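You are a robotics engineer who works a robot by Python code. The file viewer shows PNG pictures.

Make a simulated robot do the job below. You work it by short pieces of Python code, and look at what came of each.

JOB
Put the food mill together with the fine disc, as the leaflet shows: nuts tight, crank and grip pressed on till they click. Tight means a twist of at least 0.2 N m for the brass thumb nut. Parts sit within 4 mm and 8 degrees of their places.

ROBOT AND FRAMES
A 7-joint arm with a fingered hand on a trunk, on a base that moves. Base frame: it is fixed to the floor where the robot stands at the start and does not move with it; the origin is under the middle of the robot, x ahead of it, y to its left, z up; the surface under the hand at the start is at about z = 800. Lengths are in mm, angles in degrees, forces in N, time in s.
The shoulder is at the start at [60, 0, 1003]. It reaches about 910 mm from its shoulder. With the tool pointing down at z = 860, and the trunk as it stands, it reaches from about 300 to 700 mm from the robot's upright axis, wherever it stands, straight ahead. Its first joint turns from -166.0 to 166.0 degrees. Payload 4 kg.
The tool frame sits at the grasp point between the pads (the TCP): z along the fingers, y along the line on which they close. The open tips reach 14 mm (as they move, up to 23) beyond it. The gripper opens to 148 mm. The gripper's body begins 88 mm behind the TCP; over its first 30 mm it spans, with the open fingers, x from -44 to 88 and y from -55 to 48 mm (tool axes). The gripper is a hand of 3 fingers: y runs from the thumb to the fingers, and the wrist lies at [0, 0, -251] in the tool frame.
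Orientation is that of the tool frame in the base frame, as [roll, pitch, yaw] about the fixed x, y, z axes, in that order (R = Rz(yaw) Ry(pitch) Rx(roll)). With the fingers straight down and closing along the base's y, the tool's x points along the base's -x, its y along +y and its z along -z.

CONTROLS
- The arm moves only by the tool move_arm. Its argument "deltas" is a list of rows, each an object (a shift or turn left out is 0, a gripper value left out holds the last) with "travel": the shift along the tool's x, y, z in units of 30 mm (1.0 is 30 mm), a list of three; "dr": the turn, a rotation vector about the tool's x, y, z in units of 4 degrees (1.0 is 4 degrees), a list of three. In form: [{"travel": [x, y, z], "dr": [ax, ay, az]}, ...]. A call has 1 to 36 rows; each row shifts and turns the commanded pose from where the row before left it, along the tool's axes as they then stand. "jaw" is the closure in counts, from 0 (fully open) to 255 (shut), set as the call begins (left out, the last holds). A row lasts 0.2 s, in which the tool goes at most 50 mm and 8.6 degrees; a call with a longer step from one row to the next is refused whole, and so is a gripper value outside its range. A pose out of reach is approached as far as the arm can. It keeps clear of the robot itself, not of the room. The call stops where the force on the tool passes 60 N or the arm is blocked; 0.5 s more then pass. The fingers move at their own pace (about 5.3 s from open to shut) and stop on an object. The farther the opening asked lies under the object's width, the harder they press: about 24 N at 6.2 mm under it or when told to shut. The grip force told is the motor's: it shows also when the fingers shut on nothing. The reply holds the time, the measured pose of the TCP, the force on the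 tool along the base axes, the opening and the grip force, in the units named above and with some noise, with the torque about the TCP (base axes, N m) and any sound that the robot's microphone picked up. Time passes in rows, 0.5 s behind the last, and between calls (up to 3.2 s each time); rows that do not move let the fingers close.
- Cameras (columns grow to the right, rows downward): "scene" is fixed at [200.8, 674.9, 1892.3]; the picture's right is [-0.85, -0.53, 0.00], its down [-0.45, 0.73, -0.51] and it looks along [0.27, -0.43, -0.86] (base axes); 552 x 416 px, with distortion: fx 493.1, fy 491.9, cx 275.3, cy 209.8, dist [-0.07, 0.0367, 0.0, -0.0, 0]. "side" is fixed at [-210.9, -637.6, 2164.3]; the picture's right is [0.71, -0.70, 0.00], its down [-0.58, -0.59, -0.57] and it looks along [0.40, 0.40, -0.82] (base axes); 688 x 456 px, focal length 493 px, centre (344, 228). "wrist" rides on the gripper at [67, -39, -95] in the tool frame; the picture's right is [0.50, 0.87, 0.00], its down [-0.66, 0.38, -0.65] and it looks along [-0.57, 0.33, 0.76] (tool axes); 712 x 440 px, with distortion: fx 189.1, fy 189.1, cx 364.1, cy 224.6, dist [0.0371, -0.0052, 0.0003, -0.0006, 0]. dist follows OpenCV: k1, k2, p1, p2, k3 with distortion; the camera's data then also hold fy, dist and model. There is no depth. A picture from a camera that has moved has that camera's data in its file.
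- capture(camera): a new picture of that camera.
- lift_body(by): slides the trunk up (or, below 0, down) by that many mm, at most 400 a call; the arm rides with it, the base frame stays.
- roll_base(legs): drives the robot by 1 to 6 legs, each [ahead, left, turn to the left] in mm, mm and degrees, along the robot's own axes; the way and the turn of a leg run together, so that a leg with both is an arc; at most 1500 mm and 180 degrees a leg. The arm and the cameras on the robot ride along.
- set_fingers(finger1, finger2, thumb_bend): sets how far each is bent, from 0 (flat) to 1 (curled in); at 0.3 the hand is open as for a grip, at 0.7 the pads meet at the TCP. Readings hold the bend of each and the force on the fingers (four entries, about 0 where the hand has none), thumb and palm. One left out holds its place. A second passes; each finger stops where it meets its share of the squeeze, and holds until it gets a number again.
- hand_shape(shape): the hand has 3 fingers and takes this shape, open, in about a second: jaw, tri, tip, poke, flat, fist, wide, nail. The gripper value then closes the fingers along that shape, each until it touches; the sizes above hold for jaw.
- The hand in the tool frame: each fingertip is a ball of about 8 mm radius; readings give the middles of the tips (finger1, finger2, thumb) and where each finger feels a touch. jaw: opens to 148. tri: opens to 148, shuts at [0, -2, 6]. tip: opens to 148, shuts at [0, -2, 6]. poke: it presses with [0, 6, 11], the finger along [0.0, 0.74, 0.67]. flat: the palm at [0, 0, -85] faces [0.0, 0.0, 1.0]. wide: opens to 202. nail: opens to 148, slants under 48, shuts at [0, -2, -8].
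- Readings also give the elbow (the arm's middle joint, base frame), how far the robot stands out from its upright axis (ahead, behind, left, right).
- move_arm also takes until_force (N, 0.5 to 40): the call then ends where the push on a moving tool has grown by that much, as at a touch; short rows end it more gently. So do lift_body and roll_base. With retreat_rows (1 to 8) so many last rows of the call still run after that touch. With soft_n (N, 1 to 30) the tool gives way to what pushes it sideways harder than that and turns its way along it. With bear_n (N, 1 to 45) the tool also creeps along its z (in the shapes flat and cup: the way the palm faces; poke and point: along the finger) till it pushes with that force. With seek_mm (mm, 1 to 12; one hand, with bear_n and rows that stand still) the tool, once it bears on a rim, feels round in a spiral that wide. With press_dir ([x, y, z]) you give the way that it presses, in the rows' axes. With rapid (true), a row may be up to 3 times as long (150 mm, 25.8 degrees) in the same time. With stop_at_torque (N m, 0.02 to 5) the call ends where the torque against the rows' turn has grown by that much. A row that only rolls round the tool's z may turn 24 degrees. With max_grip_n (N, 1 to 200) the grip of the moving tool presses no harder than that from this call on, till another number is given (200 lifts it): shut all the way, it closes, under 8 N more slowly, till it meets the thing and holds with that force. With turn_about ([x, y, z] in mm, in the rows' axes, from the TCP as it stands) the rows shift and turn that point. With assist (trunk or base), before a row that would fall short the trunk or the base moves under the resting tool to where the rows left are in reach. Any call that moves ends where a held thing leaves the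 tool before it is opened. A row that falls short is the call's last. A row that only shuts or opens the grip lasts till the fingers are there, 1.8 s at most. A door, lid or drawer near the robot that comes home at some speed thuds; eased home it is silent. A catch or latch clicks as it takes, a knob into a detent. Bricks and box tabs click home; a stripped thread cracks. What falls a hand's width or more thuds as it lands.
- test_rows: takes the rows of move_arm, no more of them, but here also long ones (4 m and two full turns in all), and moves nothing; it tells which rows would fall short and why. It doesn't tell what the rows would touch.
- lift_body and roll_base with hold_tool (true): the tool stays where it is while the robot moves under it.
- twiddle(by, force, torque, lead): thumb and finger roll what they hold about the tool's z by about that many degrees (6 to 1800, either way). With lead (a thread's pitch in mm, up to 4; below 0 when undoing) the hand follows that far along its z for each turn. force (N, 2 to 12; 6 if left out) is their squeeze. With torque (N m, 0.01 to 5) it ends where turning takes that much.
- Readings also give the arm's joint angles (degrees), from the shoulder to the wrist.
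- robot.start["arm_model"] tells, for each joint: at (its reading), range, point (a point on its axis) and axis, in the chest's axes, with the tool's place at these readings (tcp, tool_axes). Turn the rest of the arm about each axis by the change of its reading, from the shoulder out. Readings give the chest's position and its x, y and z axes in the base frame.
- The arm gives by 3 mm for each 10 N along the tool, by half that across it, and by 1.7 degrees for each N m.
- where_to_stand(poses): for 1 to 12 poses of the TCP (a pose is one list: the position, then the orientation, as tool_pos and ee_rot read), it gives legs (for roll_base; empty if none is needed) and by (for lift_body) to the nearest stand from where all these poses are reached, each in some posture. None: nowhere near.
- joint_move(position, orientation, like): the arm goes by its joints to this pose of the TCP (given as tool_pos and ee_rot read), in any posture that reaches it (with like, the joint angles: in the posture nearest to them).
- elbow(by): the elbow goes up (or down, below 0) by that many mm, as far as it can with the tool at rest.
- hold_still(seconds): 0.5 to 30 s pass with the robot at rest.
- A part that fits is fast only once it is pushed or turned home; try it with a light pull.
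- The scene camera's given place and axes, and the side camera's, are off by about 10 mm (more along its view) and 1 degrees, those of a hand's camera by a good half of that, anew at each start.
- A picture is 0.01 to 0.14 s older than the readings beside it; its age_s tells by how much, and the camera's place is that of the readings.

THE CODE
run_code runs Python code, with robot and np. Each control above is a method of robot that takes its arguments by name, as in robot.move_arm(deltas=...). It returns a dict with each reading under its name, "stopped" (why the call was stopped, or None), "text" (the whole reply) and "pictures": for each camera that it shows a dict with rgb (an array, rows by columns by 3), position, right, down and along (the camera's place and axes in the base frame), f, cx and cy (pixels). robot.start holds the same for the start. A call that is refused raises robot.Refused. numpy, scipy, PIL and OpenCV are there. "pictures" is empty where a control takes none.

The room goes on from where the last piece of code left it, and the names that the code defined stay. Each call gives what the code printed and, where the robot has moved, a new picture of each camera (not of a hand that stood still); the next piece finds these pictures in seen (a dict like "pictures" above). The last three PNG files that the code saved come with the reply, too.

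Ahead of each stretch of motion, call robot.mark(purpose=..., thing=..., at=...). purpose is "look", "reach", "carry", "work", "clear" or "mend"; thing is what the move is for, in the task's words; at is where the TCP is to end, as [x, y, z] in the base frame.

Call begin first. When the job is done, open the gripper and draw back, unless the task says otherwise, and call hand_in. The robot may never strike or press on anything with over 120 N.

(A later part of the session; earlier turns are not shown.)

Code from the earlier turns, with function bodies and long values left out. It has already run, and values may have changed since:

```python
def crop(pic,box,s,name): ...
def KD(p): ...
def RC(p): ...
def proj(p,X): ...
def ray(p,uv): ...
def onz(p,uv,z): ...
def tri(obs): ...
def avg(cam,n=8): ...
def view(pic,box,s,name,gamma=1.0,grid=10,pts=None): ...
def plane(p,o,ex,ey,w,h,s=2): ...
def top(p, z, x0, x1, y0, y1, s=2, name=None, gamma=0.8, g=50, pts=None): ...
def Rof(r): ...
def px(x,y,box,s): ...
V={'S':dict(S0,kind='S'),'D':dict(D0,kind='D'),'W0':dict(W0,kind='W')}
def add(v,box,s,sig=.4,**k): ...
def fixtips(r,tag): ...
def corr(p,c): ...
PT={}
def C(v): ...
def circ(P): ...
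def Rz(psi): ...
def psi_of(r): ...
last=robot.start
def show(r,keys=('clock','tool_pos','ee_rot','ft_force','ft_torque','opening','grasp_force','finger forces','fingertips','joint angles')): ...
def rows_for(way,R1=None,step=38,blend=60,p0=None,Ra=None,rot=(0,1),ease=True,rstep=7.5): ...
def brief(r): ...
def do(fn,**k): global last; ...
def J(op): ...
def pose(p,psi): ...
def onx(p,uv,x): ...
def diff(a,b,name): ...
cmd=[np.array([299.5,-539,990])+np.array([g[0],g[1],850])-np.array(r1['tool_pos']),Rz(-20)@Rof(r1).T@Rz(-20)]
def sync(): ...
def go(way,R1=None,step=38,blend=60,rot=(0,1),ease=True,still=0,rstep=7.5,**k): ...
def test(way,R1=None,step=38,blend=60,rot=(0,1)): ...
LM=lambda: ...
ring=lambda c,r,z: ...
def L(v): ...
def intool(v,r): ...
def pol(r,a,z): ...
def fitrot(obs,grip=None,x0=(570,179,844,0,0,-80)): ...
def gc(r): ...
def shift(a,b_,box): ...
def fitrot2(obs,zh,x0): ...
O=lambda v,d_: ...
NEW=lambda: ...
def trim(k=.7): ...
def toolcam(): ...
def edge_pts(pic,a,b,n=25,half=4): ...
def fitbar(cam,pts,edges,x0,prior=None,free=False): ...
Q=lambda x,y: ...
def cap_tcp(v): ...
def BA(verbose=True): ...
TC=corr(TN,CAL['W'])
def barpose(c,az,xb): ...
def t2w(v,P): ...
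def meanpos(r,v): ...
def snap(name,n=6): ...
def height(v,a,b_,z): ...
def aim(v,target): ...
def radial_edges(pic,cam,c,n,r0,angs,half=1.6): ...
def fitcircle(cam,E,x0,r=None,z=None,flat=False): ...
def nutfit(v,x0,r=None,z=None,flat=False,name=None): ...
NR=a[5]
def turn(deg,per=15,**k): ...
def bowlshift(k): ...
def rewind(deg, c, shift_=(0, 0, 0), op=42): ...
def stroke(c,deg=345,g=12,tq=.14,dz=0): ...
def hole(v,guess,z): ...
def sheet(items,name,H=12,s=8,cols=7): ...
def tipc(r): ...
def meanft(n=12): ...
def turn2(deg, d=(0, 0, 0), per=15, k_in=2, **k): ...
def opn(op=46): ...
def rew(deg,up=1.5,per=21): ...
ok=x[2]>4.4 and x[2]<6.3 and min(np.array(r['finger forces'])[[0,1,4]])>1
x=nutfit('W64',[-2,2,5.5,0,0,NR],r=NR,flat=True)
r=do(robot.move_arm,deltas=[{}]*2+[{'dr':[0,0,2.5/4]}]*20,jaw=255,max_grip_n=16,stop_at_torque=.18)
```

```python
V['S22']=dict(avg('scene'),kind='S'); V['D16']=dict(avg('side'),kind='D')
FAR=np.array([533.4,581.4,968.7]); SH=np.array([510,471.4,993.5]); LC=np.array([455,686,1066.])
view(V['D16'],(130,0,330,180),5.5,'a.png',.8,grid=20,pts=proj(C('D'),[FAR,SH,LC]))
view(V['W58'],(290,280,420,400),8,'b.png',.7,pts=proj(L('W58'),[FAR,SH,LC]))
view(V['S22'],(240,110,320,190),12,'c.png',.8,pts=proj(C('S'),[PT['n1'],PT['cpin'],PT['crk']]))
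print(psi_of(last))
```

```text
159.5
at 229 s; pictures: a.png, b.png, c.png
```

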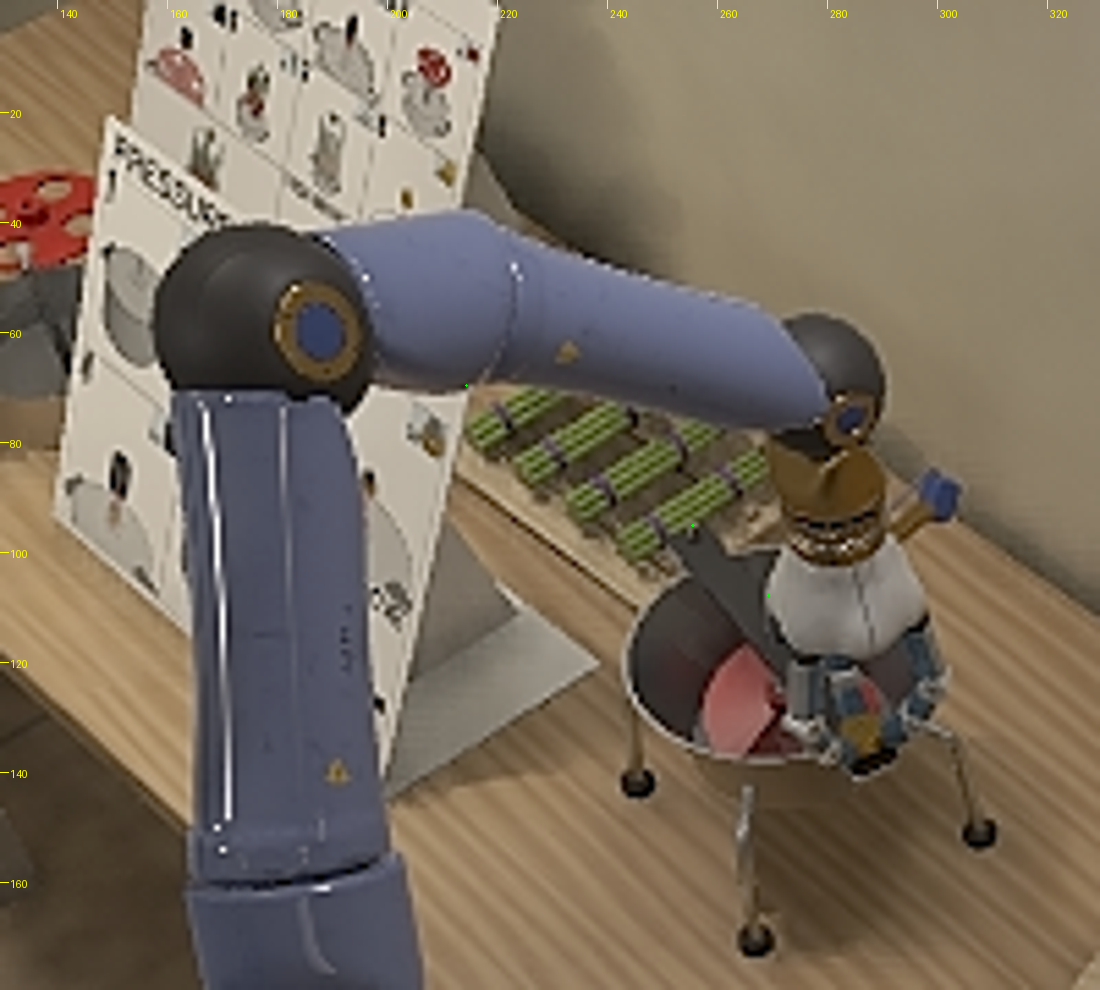

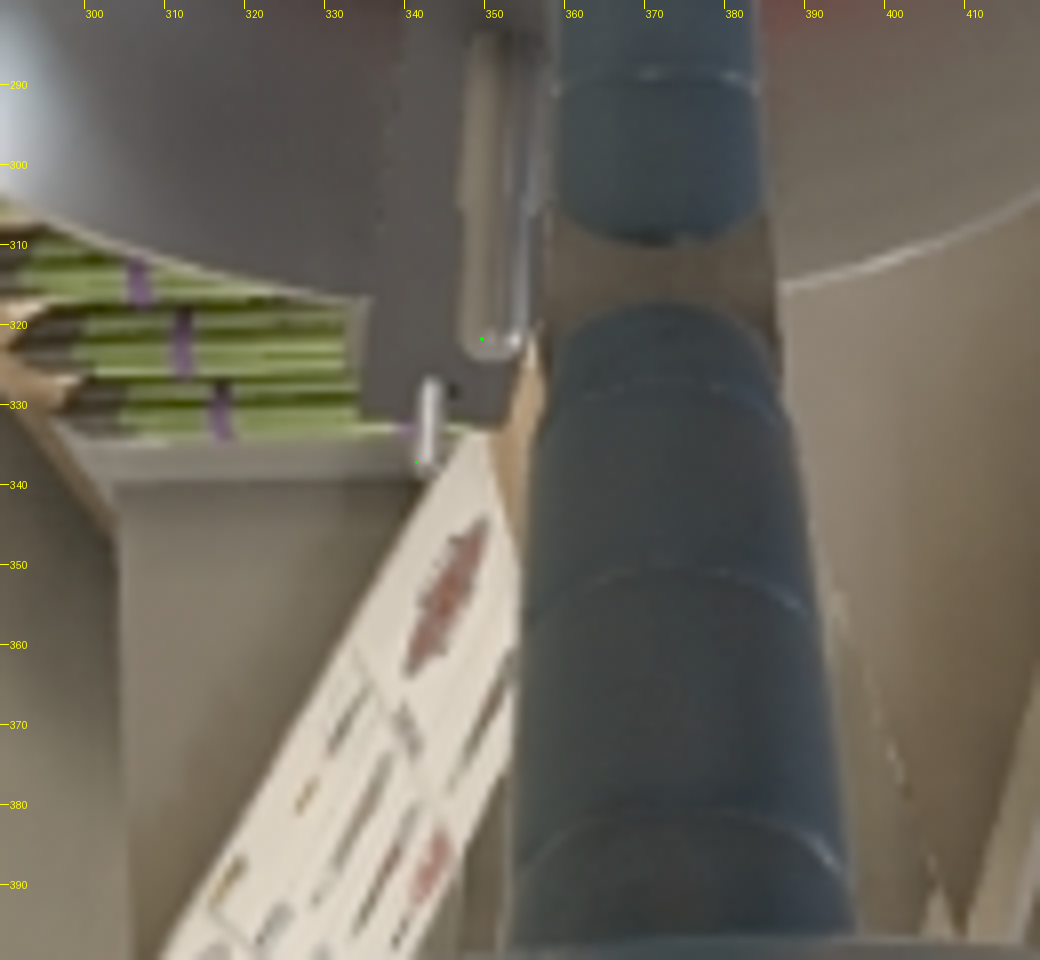

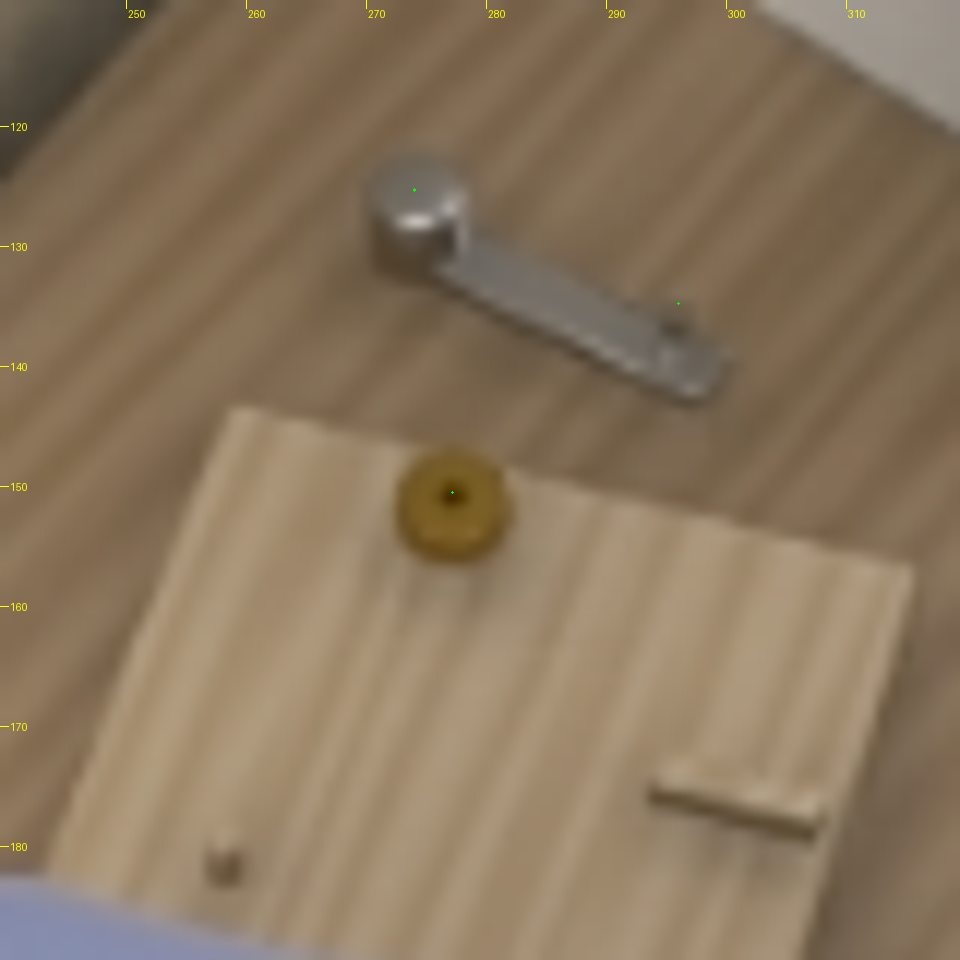

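```python
N2=np.array([630,-35.2,823.9])
way=[cmd[0]+[0,0,45],N2+[0,0,95],N2+[0,0,30]]
test(way,Rz(-80),rot=(0.03,.97))
robot.mark(purpose='clear',thing='brass thumb nut',at=way[0].round(1).tolist())
r=do(robot.move_arm,deltas=[{}]*4,jaw=J(46))
assert max(r['finger forces'])<1
sync()
way=[cmd[0]+[0,0,45],N2+[0,0,95],N2+[0,0,30]]
robot.mark(purpose='reach',thing='second brass thumb nut',at=(N2+[0,0,3]).round(1).tolist())
r=go(way,Rz(-80),rot=(0.03,.97),rstep=8.3)
snap('W66')
view(V['W66'],(280,130,480,310),5.5,'a.png',.7,pts=proj(L('W66'),[N2,PT['cpin'],PT['crk']]))
```

```text
20 every row is in reach
fingertips at the last pose, as now bent (base frame): [[630.0, -21.0, 849.0], [637.0, -52.0, 849.0], [609.0, -40.0, 850.0]]
t 231.2 pos [488.0, 360.3, 973.8] rot [-180.0, 0.4, -21.1] F [0.1, -0.5, -0.2] T [0.02, -0.01, 0.04] open 47.3 g 0.1 ff [0.1, 0.0, 0.1, 0.0, 0.0, 0.0] stop None
    mean force: [0.24, 0.16, 0.37] | fingertips: [[27.1, 15.1, 4.5], [-27.4, 14.1, 6.1], [0.3, -30.5, 6.1]] | joint angles: [-51.9, 35.3, -47.0, 105.5, 32.1, 53.7, 101.6] | joints allow a turn about the tool's z of: [90.0, -350.0]
t 235.9 pos [629.0, -32.5, 853.6] rot [-180.0, 0.2, 99.7] F [-0.2, -0.4, 0.6] T [-0.01, 0.02, 0.01] open 47.5 g 0.0 ff [0.0, 0.0, 0.0, 0.0, 0.0, 0.0] stop None
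    fingertips: [[26.2, 14.8, 4.7], [-27.4, 14.1, 6.1], [0.3, -30.5, 6.1]] | joint angles: [18.7, 68.8, -15.9, 50.2, 16.5, 62.8, -41.7] | joints allow a turn about the tool's z of: [230.0, -150.0]
    W66 tcp [628.28 -32.76 853.77] cmd [630.  -35.2 853.9]
at 236 s; pictures: scene, wrist, side, a.png
```

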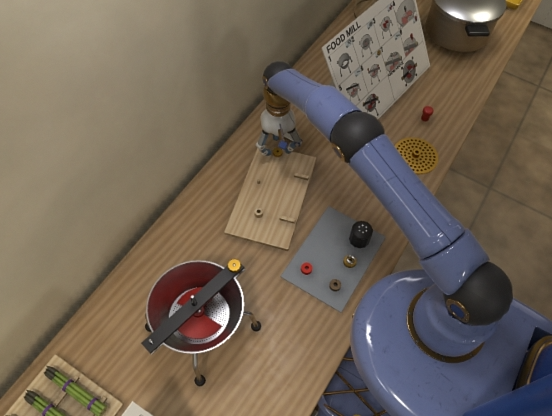

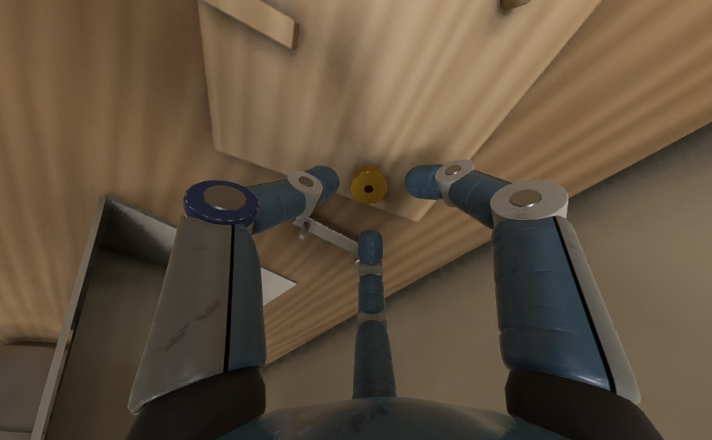

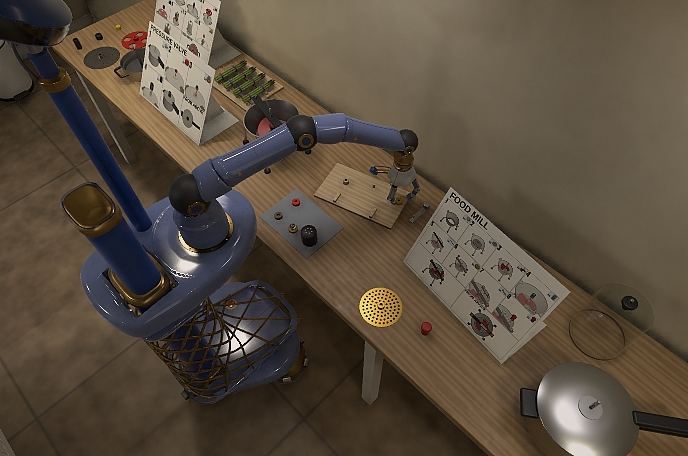

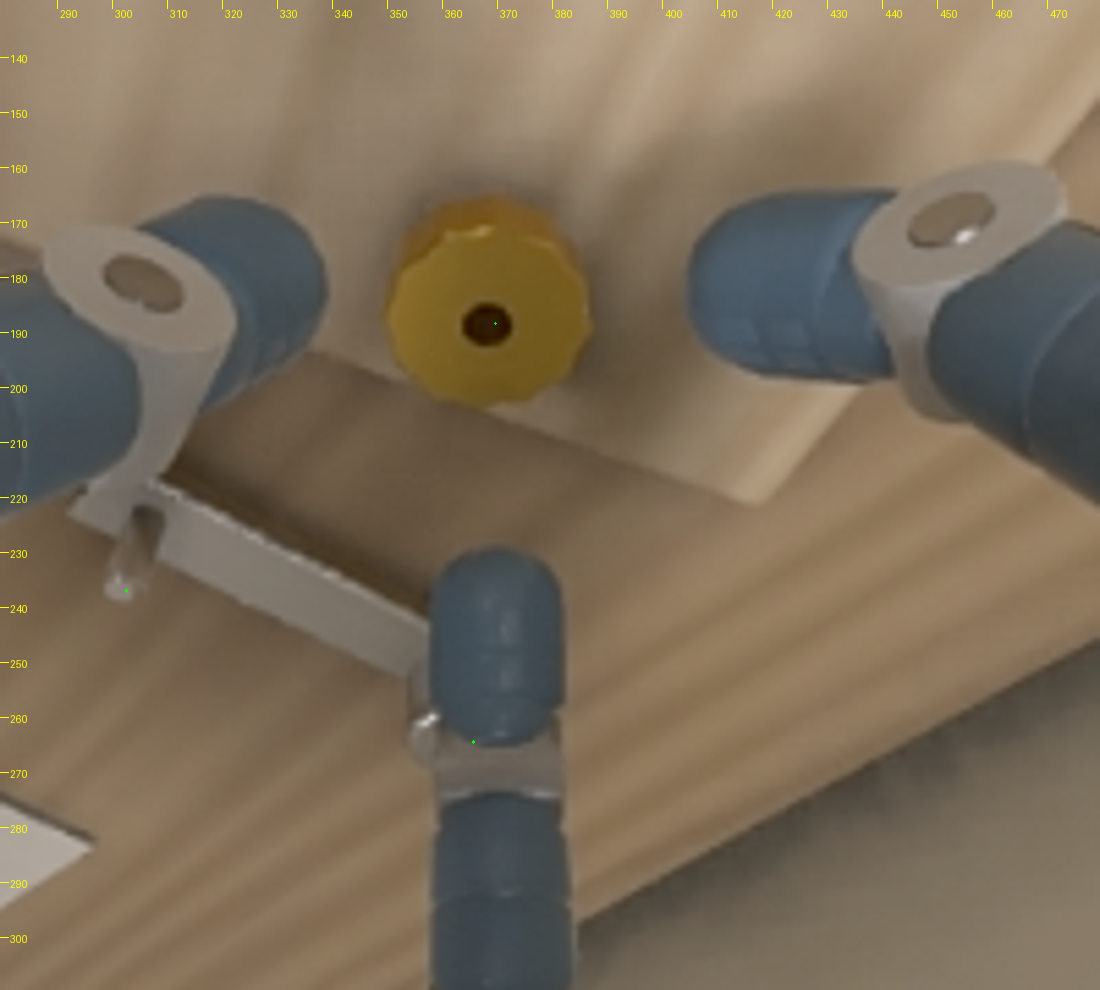

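```python
x=nutfit('W66',[*onz(TC,px(487,325,(280,130,480,310),5.5),31),0,0,NR],r=NR,flat=True)
d=x[:3]-[-2.0,2.6,3.6]; print(d)
tgt=cmd[0]+cmd[1]@d; print(tgt)
assert abs(d[2]-27.5)<2.5
r=go([tgt],step=12,until_force=4)
if not r['stopped']:
    r=do(robot.move_arm,deltas=[{}]*5,jaw=255,max_grip_n=8); print(tipc(r))
snap('W67'); x=nutfit('W67',[-2,2.6,3.6,0,0,NR],r=NR,flat=True)
view(V['W67'],(280,130,480,310),5.5,'a.png',.7,pts=proj(L('W67'),[N2,PT['cpin'],PT['crk']]))
```

```text
W66 [-3.56  0.97 30.7  -0.13 -0.11 13.42] [0.33 0.22 0.66 0.25 0.24 0.05] 50.1
[-1.56 -1.63 27.1 ]
[628.67 -37.02 826.8 ]
t 237.5 pos [629.4, -33.7, 826.6] rot [179.9, 0.1, 99.8] F [-0.9, 0.4, 1.8] T [0.08, 0.0, 0.0] open 47.7 g 0.2 ff [1.7, 0.0, 0.1, 0.0, 0.3, 0.1] stop None
    fingertips: [[26.8, 14.5, 4.8], [-27.4, 14.1, 6.1], [0.3, -30.5, 6.1]] | touch: [[24.7, 15.2, 15.2], -, -] | joint angles: [19.2, 71.8, -15.4, 49.0, 16.6, 60.9, -41.8] | joints allow a turn about the tool's z of: [230.0, -150.0]
t 240.1 pos [629.3, -34.1, 826.6] rot [-180.0, 0.2, 99.7] F [-0.1, -0.5, 0.5] T [0.0, 0.02, 0.02] open 23.0 g 7.7 ff [5.9, 6.7, 0.1, 0.0, 8.6, 0.0] stop None
    mean force: [-0.04, 0.18, 2.09] | fingertips: [[15.7, 9.0, 4.7], [-16.4, 9.6, 4.8], [0.8, -18.7, 6.1]] | touch: [[11.6, 5.5, 5.0], [-12.9, 5.8, 6.5], [-0.1, -13.4, 7.3]] | joint angles: [19.1, 71.8, -15.5, 49.0, 16.6, 60.9, -41.8] | joints allow a turn about the tool's z of: [230.0, -150.0]
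(array([-0.53, -0.13]), np.float64(18.61809420997448))
    W67 tcp [628.59 -33.72 827.03] cmd [628.67 -37.02 826.8 ]
W67 [-2.46  1.93  3.62 -0.12  0.03 13.42] [0.35 0.24 0.54 0.24 0.2  0.05] 61.7
at 240 s; pictures: scene, wrist, side, a.png
```

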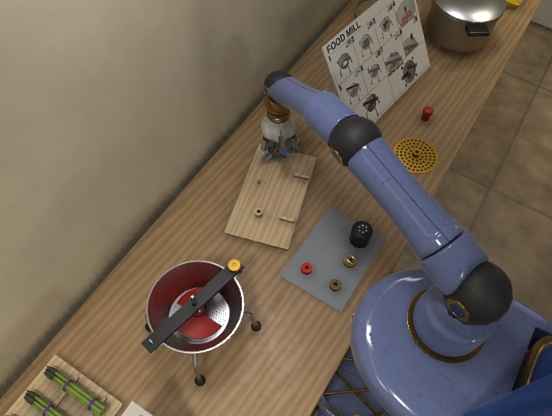

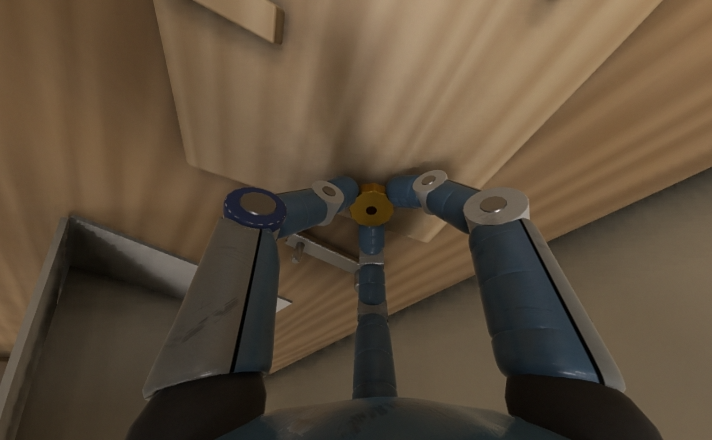

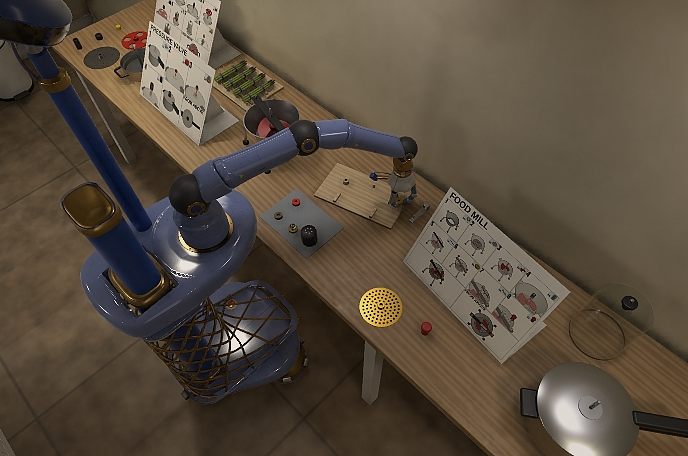

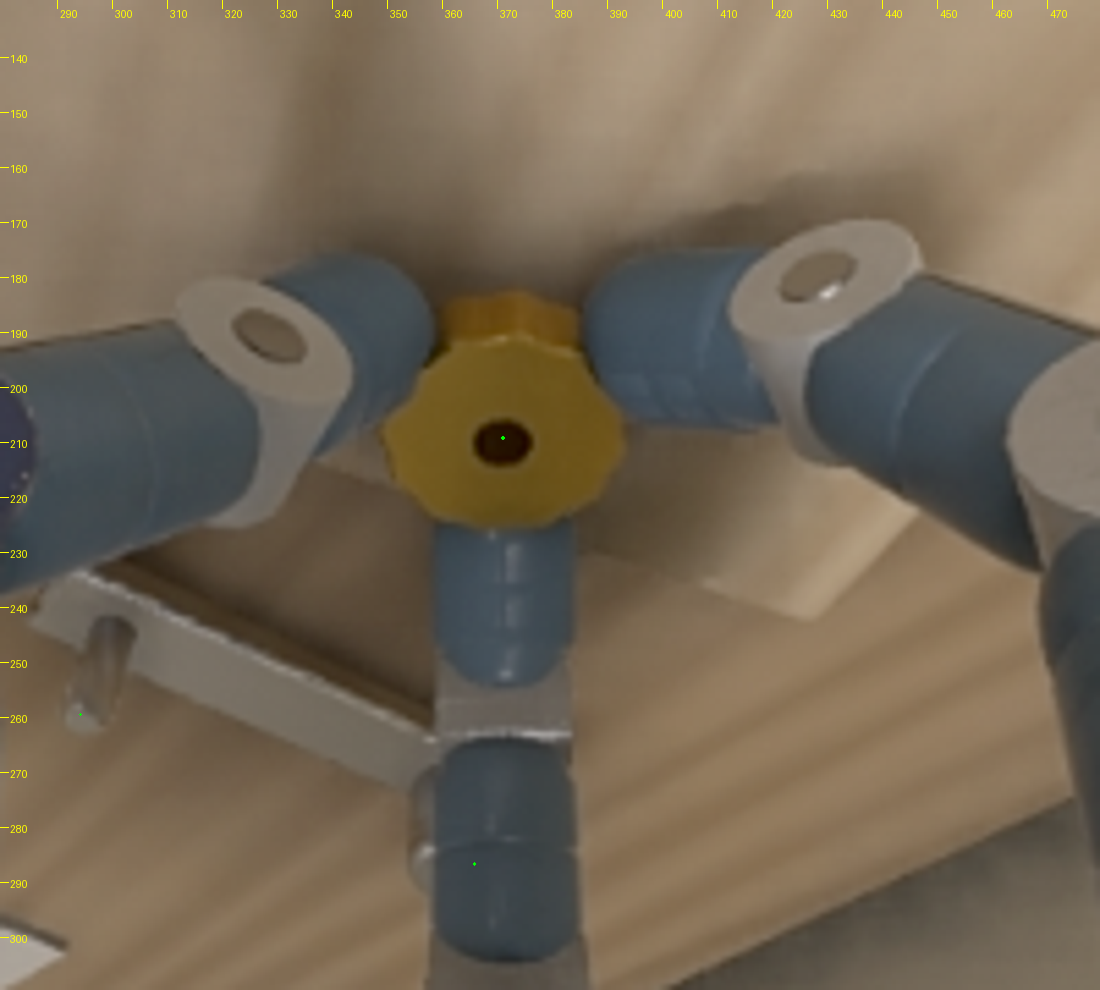

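```python
V['S23']=dict(avg('scene'),kind='S')
bs=(120,245,270,400); view(V['S23'],(135,325,170,360),25,'c.png',.8,pts=proj(C('S'),[FAR,FAR-[0,0,12]]))
trim(.7)
way=[cmd[0]+[0,0,70],[600,230,1040],[540,570,1045],FAR+[0,0,42]]
test(way,Rz(95),rot=(0.02,.98))
robot.mark(purpose='carry',thing='second brass thumb nut',at=(FAR+[0,0,8]).round(1).tolist())
r=go(way,Rz(95),rot=(0.02,.98),rstep=8.3)
snap('W68'); x=nutfit('W68',[-2.4,2,3.6,0,0,NR],r=NR,flat=True)
view(V['W68'],(320,135,425,235),10,'a.png',.7,pts=proj(L('W68'),[FAR,FAR-[0,0,12]]))
```

```text
27 every row is in reach
fingertips at the last pose, as now bent (base frame): [[527.0, 565.0, 1006.0], [523.0, 597.0, 1006.0], [553.0, 583.0, 1005.0]]
t 245.4 pos [534.9, 581.5, 1011.3] rot [179.9, 0.3, -85.1] F [0.0, -0.8, -0.4] T [0.03, 0.02, 0.02] open 23.5 g 8.3 ff [5.7, 6.7, 0.0, 0.1, 8.7, 0.0] stop None
    fingertips: [[15.7, 9.0, 4.7], [-17.3, 9.5, 4.7], [0.8, -18.7, 6.1]] | touch: [[12.6, 5.0, 4.7], [-13.4, 4.3, 4.6], [-0.8, -13.0, 4.7]] | joint angles: [-24.5, 48.6, 22.1, 62.4, -16.9, 71.8, -139.8] | joints allow a turn about the tool's z of: [340.0, -40.0]
    W68 tcp [ 534.41  581.22 1011.68] cmd [ 533.4  581.4 1010.7]
W68 [-2.38  1.28  3.6  -0.7  -0.02 13.42] [0.4  0.27 0.63 0.68 0.2  0.05] 62.6
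at 245 s; pictures: scene, wrist, side, c.png, a.png
```

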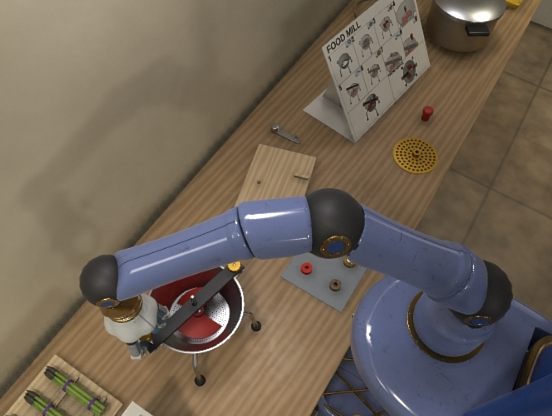

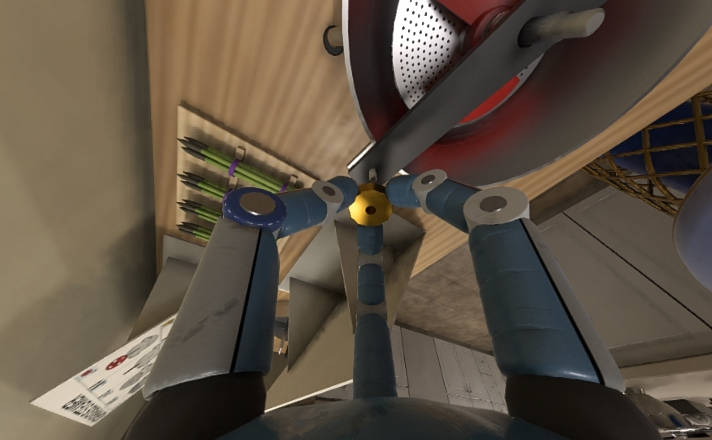

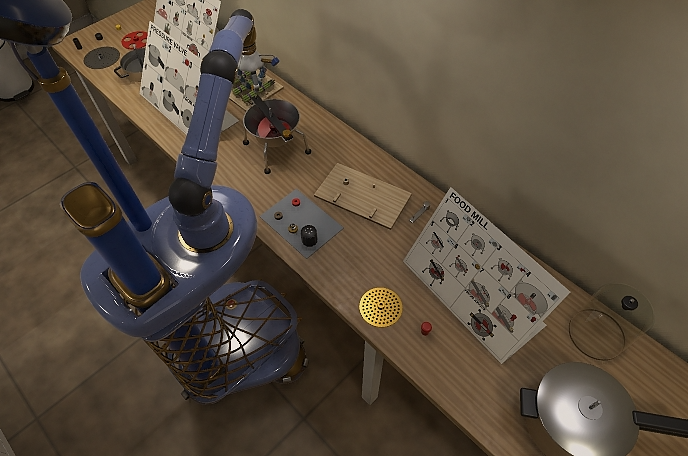

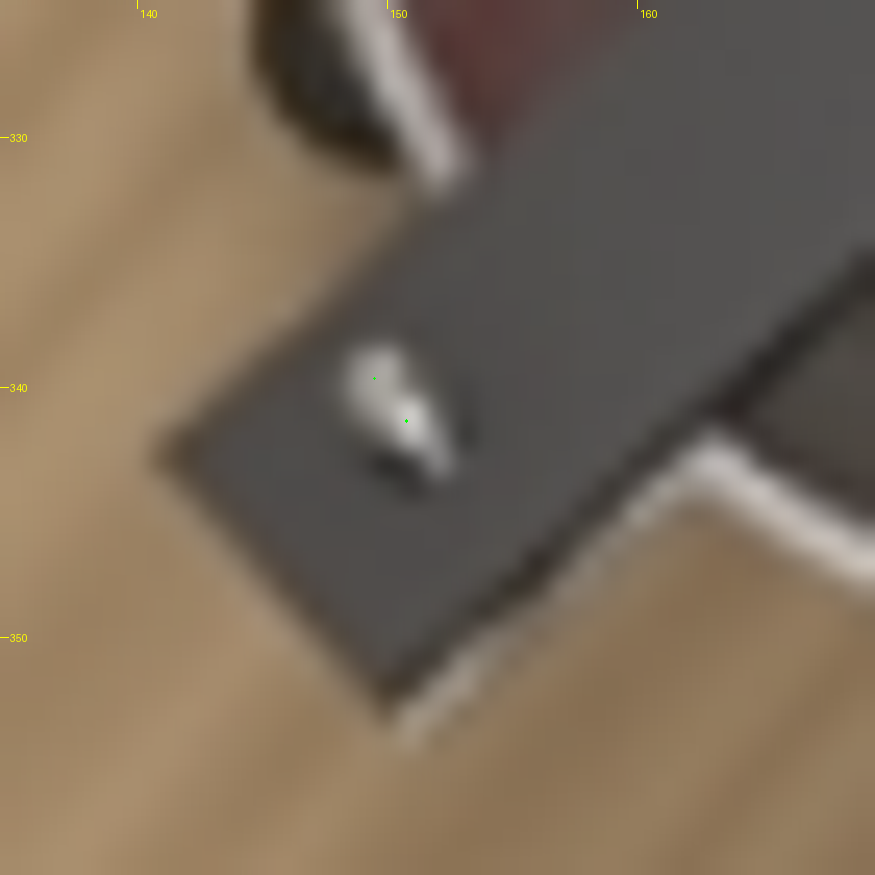

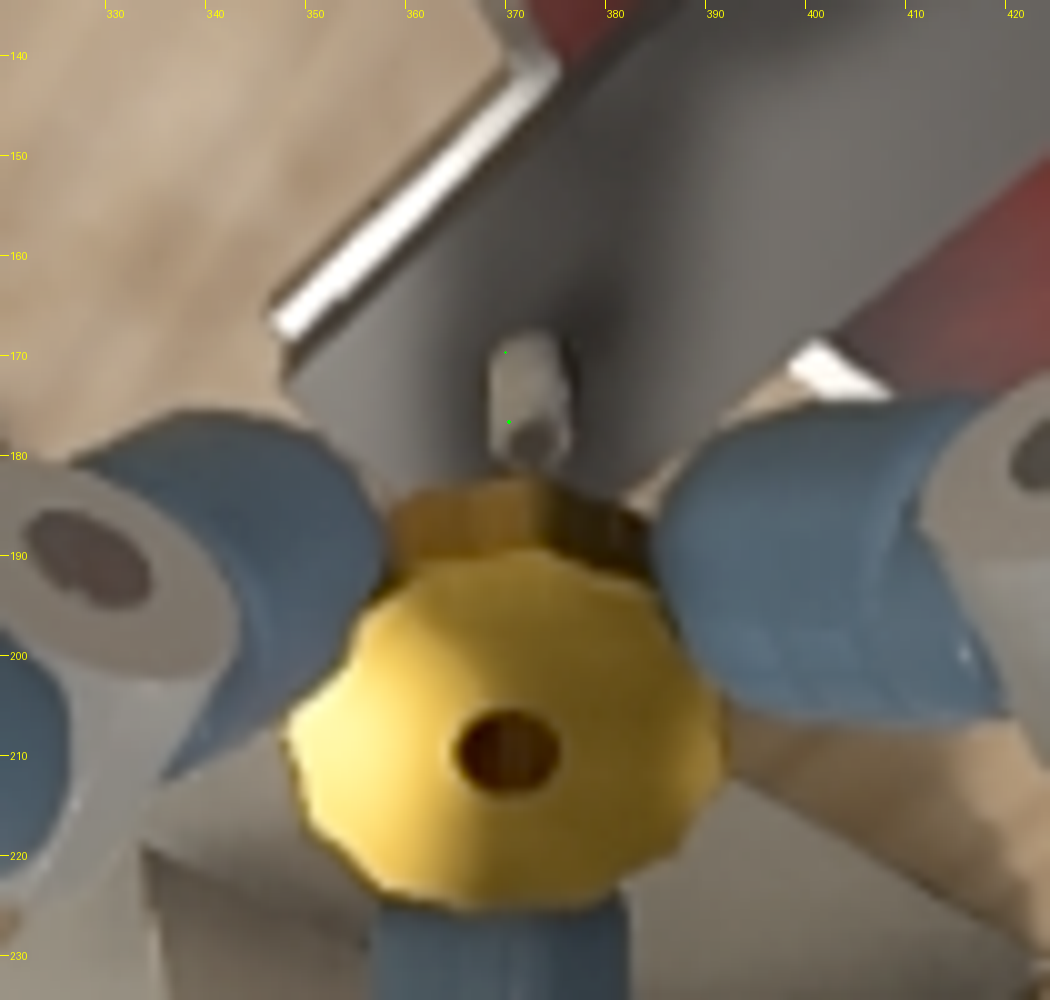

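```python
bx=(320,135,425,235)
s=onz(TC,px(532,444,bx,10),42.7); h=onz(TC,px(507,752,bx,10),3.6); print(s,h,s-h)
print(nutfit('W68',x,r=NR))
print(onz(L('W68'),px(532,444,bx,10),968.8))
view(V['W68'],(490,0,630,90),8,'a.png',.7,pts=proj(L('W68'),[SH,SH-[0,0,37]]))
print(tri([(L('W68'),px(532,444,bx,10)),(C('S'),px(373,378,(135,325,170,360),25))]))
```

```text
[-0.75  3.34 42.7 ] [-2.69  1.23  3.6 ] [ 1.95  2.11 39.1 ]
W68 [-2.75  1.67  4.4  -3.25 -0.91 13.42] [0.47 0.3  0.76 0.87 0.87 0.05] 61.1
[-2.75  1.67  4.4  -3.25 -0.91 13.42]
[530.88 581.85 968.8 ]
(array([532.13, 581.26, 971.53]), [array([-0.8,  0.3]), array([ 0.3, -0.1])])
at 245 s; pictures: a.png
```

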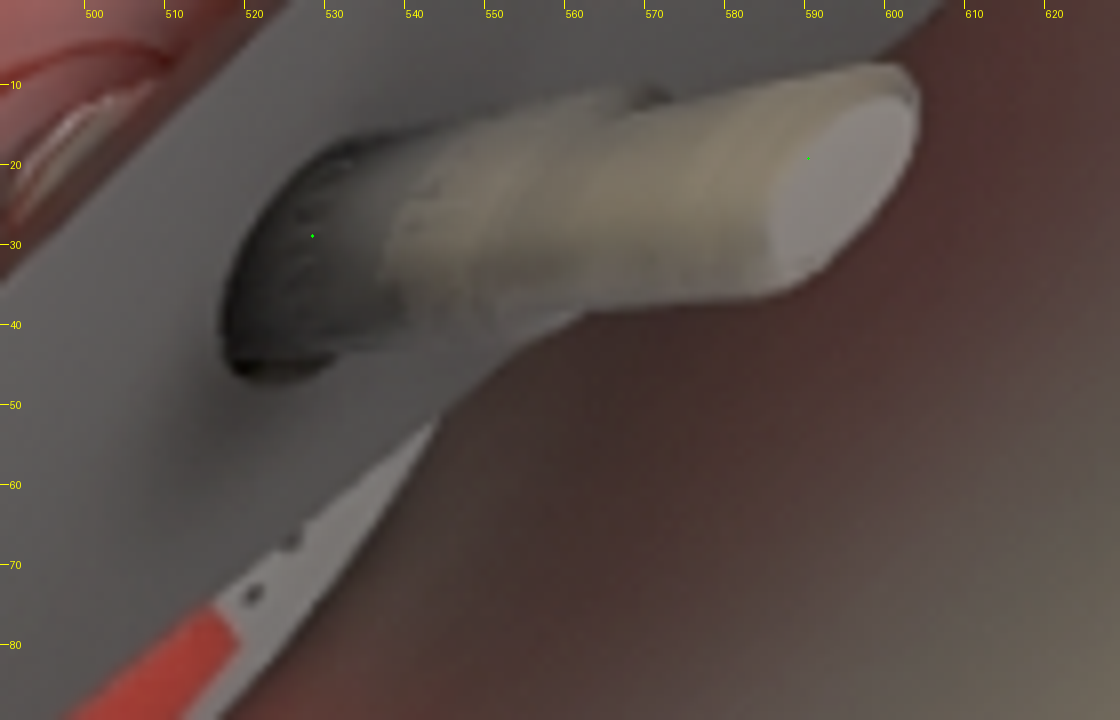

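```python
p0=cmd[0].copy(); R=cmd[1]
lat=np.array([2.0,1.9])
r=go([p0+R@[*lat,15],p0+R@[*lat,37]],step=3.5,blend=3,until_force=3)
snap('W69'); x=nutfit('W69',[-2.4,1.5,3.6,0,0,NR],r=NR,flat=True)
view(V['W69'],(320,135,425,235),10,'a.png',.7)
```

```text
t 248.5 pos [531.7, 580.6, 975.8] rot [179.8, 0.4, -85.1] F [-1.1, 1.9, -0.3] T [0.02, 0.0, 0.02] open 23.9 g 8.1 ff [5.6, 6.8, 0.1, 0.0, 7.9, 0.0] stop stopped in row 13: the force on the tool changed by as much as was asked; the commanded pose now lies on the row's line, as far along as the tool got
    fingertips: [[15.8, 8.5, 4.4], [-17.2, 10.3, 4.5], [0.6, -18.1, 4.8]] | touch: [[12.2, 4.4, 5.4], [-13.3, 6.1, 4.8], [0.8, -13.2, 5.2]] | joint angles: [-24.2, 50.2, 21.7, 66.1, -17.6, 66.6, -139.0] | joints allow a turn about the tool's z of: [350.0, -40.0] | stopped in row 13: the force on the tool changed by as much as was asked; the commanded pose now lies on the row's line, as far along as the tool got
    W69 tcp [532.55 580.54 975.78] cmd [531.7 580.6 975.8]
W69 [-2.53  1.68  3.38 -0.23 -0.08 13.42] [0.36 0.24 0.55 0.34 0.22 0.05] 60.6
at 249 s; pictures: scene, wrist, side, a.png
```

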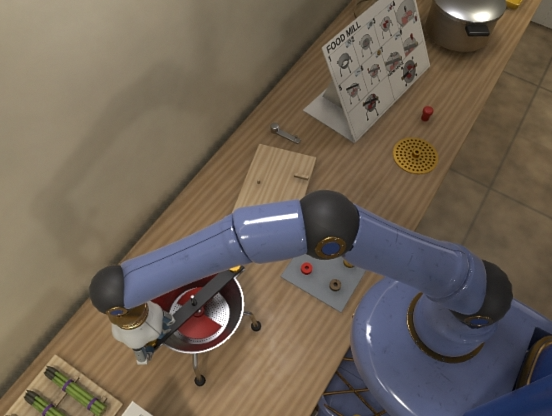

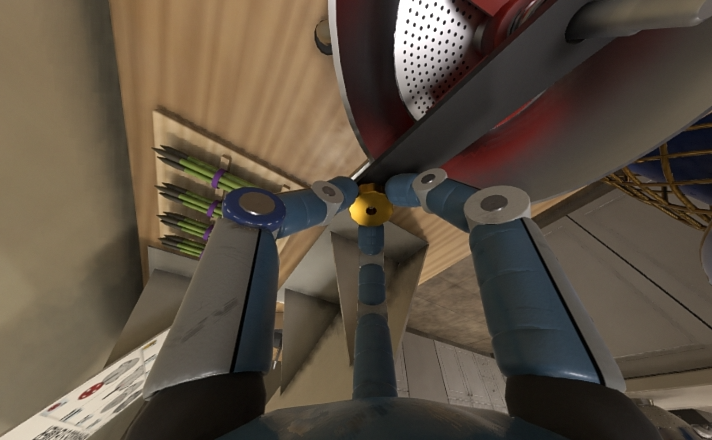

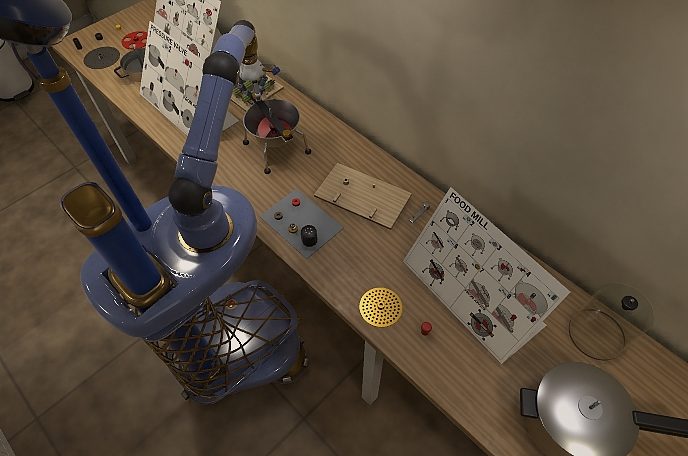

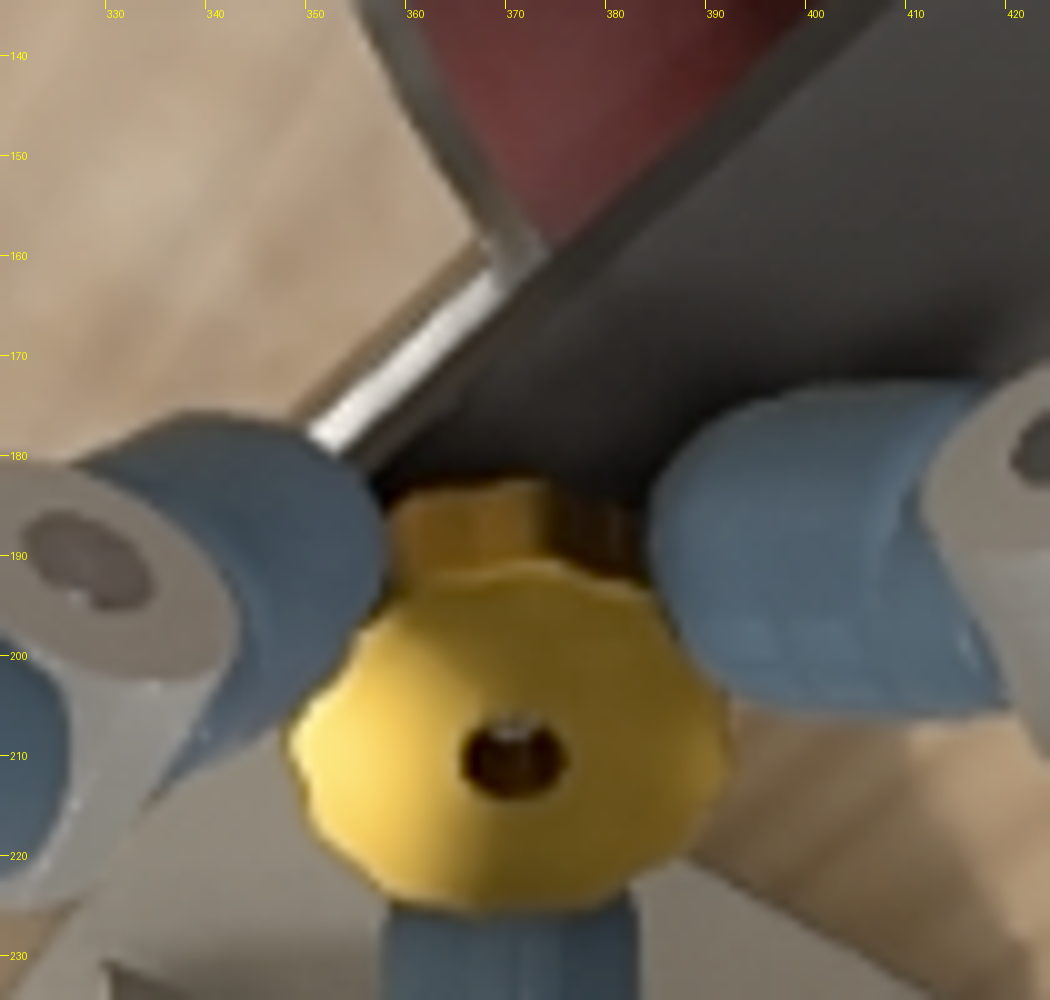

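```python
view(V['W68'],(320,195,450,345),7,'a.png',.7)
k=[k for k in V if V[k]['kind']=='D']; print(k)
view(V[k[0]],(180,55,250,155),10,'b.png',.8)
```

```text
['D', 'D1', 'D2', 'D4', 'D5', 'D6', 'D7', 'D9', 'D10', 'D12', 'D14', 'D15', 'D16']
at 249 s; pictures: a.png, b.png
```

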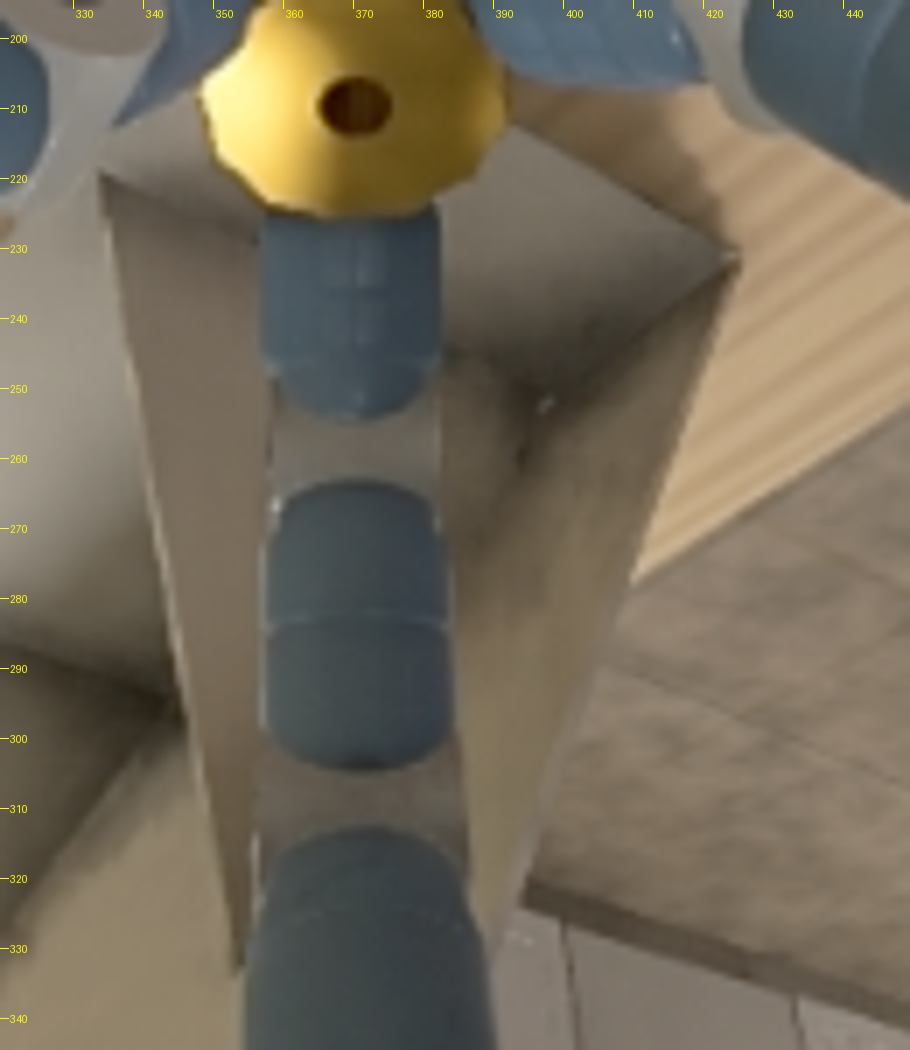

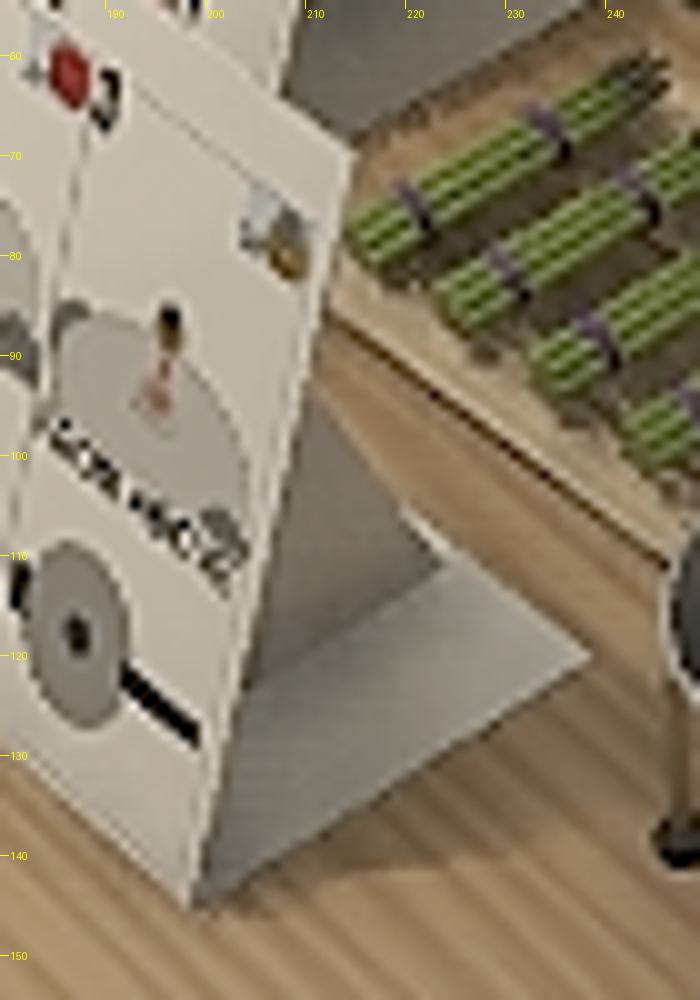

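```python
w=L('W68'); b=(320,195,450,345)
n=np.cross(ray(w,px(738,265,b,7)),ray(w,px(503,945,b,7))); dc=C('D'); d=ray(dc,px(357,155,(180,55,250,155),10))
P_=dc['position']+d*((w['position']-dc['position'])@n)/(d@n); print(P_,np.linalg.norm(P_[:2]-cmd[0][:2]))
if np.linalg.norm(P_[:2]-cmd[0][:2])>115:
    robot.mark(purpose='work',thing='second brass thumb nut',at=cmd[0].round(1).tolist())
    r=turn2(340,(-.3,.6,-1.6),16,k_in=12,stop_at_torque=.15,until_force=7)
    print(tipc(r))
    snap('W70'); x=nutfit('W70',[-2.4,1.7,4,0,0,NR],r=NR,flat=True)
    view(V['W70'],(320,135,425,235),10,'a.png',.7)
```

```text
[ 456.64  683.36 1064.99] 127.25547092414547
t 253.4 pos [531.5, 580.5, 975.5] rot [180.0, 0.2, -65.1] F [-0.5, -0.2, -2.5] T [-0.01, -0.03, 0.02] open 23.3 g 8.0 ff [5.0, 6.7, 0.0, 0.1, 7.3, 0.0] stop None
    fingertips: [[16.0, 8.6, 4.9], [-16.8, 9.2, 6.1], [0.1, -19.6, 5.7]] | touch: [[12.6, 4.5, 5.3], [-12.9, 5.4, 6.0], [0.1, -13.3, 5.3]] | joint angles: [-59.1, 56.7, -46.7, 66.0, 39.8, 72.6, 170.3] | joints allow a turn about the tool's z of: [10.0, -360.0]
(array([-0.57, -0.64]), np.float64(18.974719505895653))
    W70 tcp [531.55 579.65 975.8 ] cmd [531.5 580.5 975.5]
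W70 [-2.5   1.35  4.08 -0.21 -0.06 13.42] [0.34 0.23 0.53 0.32 0.21 0.05] 52.8
at 253 s; pictures: scene, wrist, side, a.png
```

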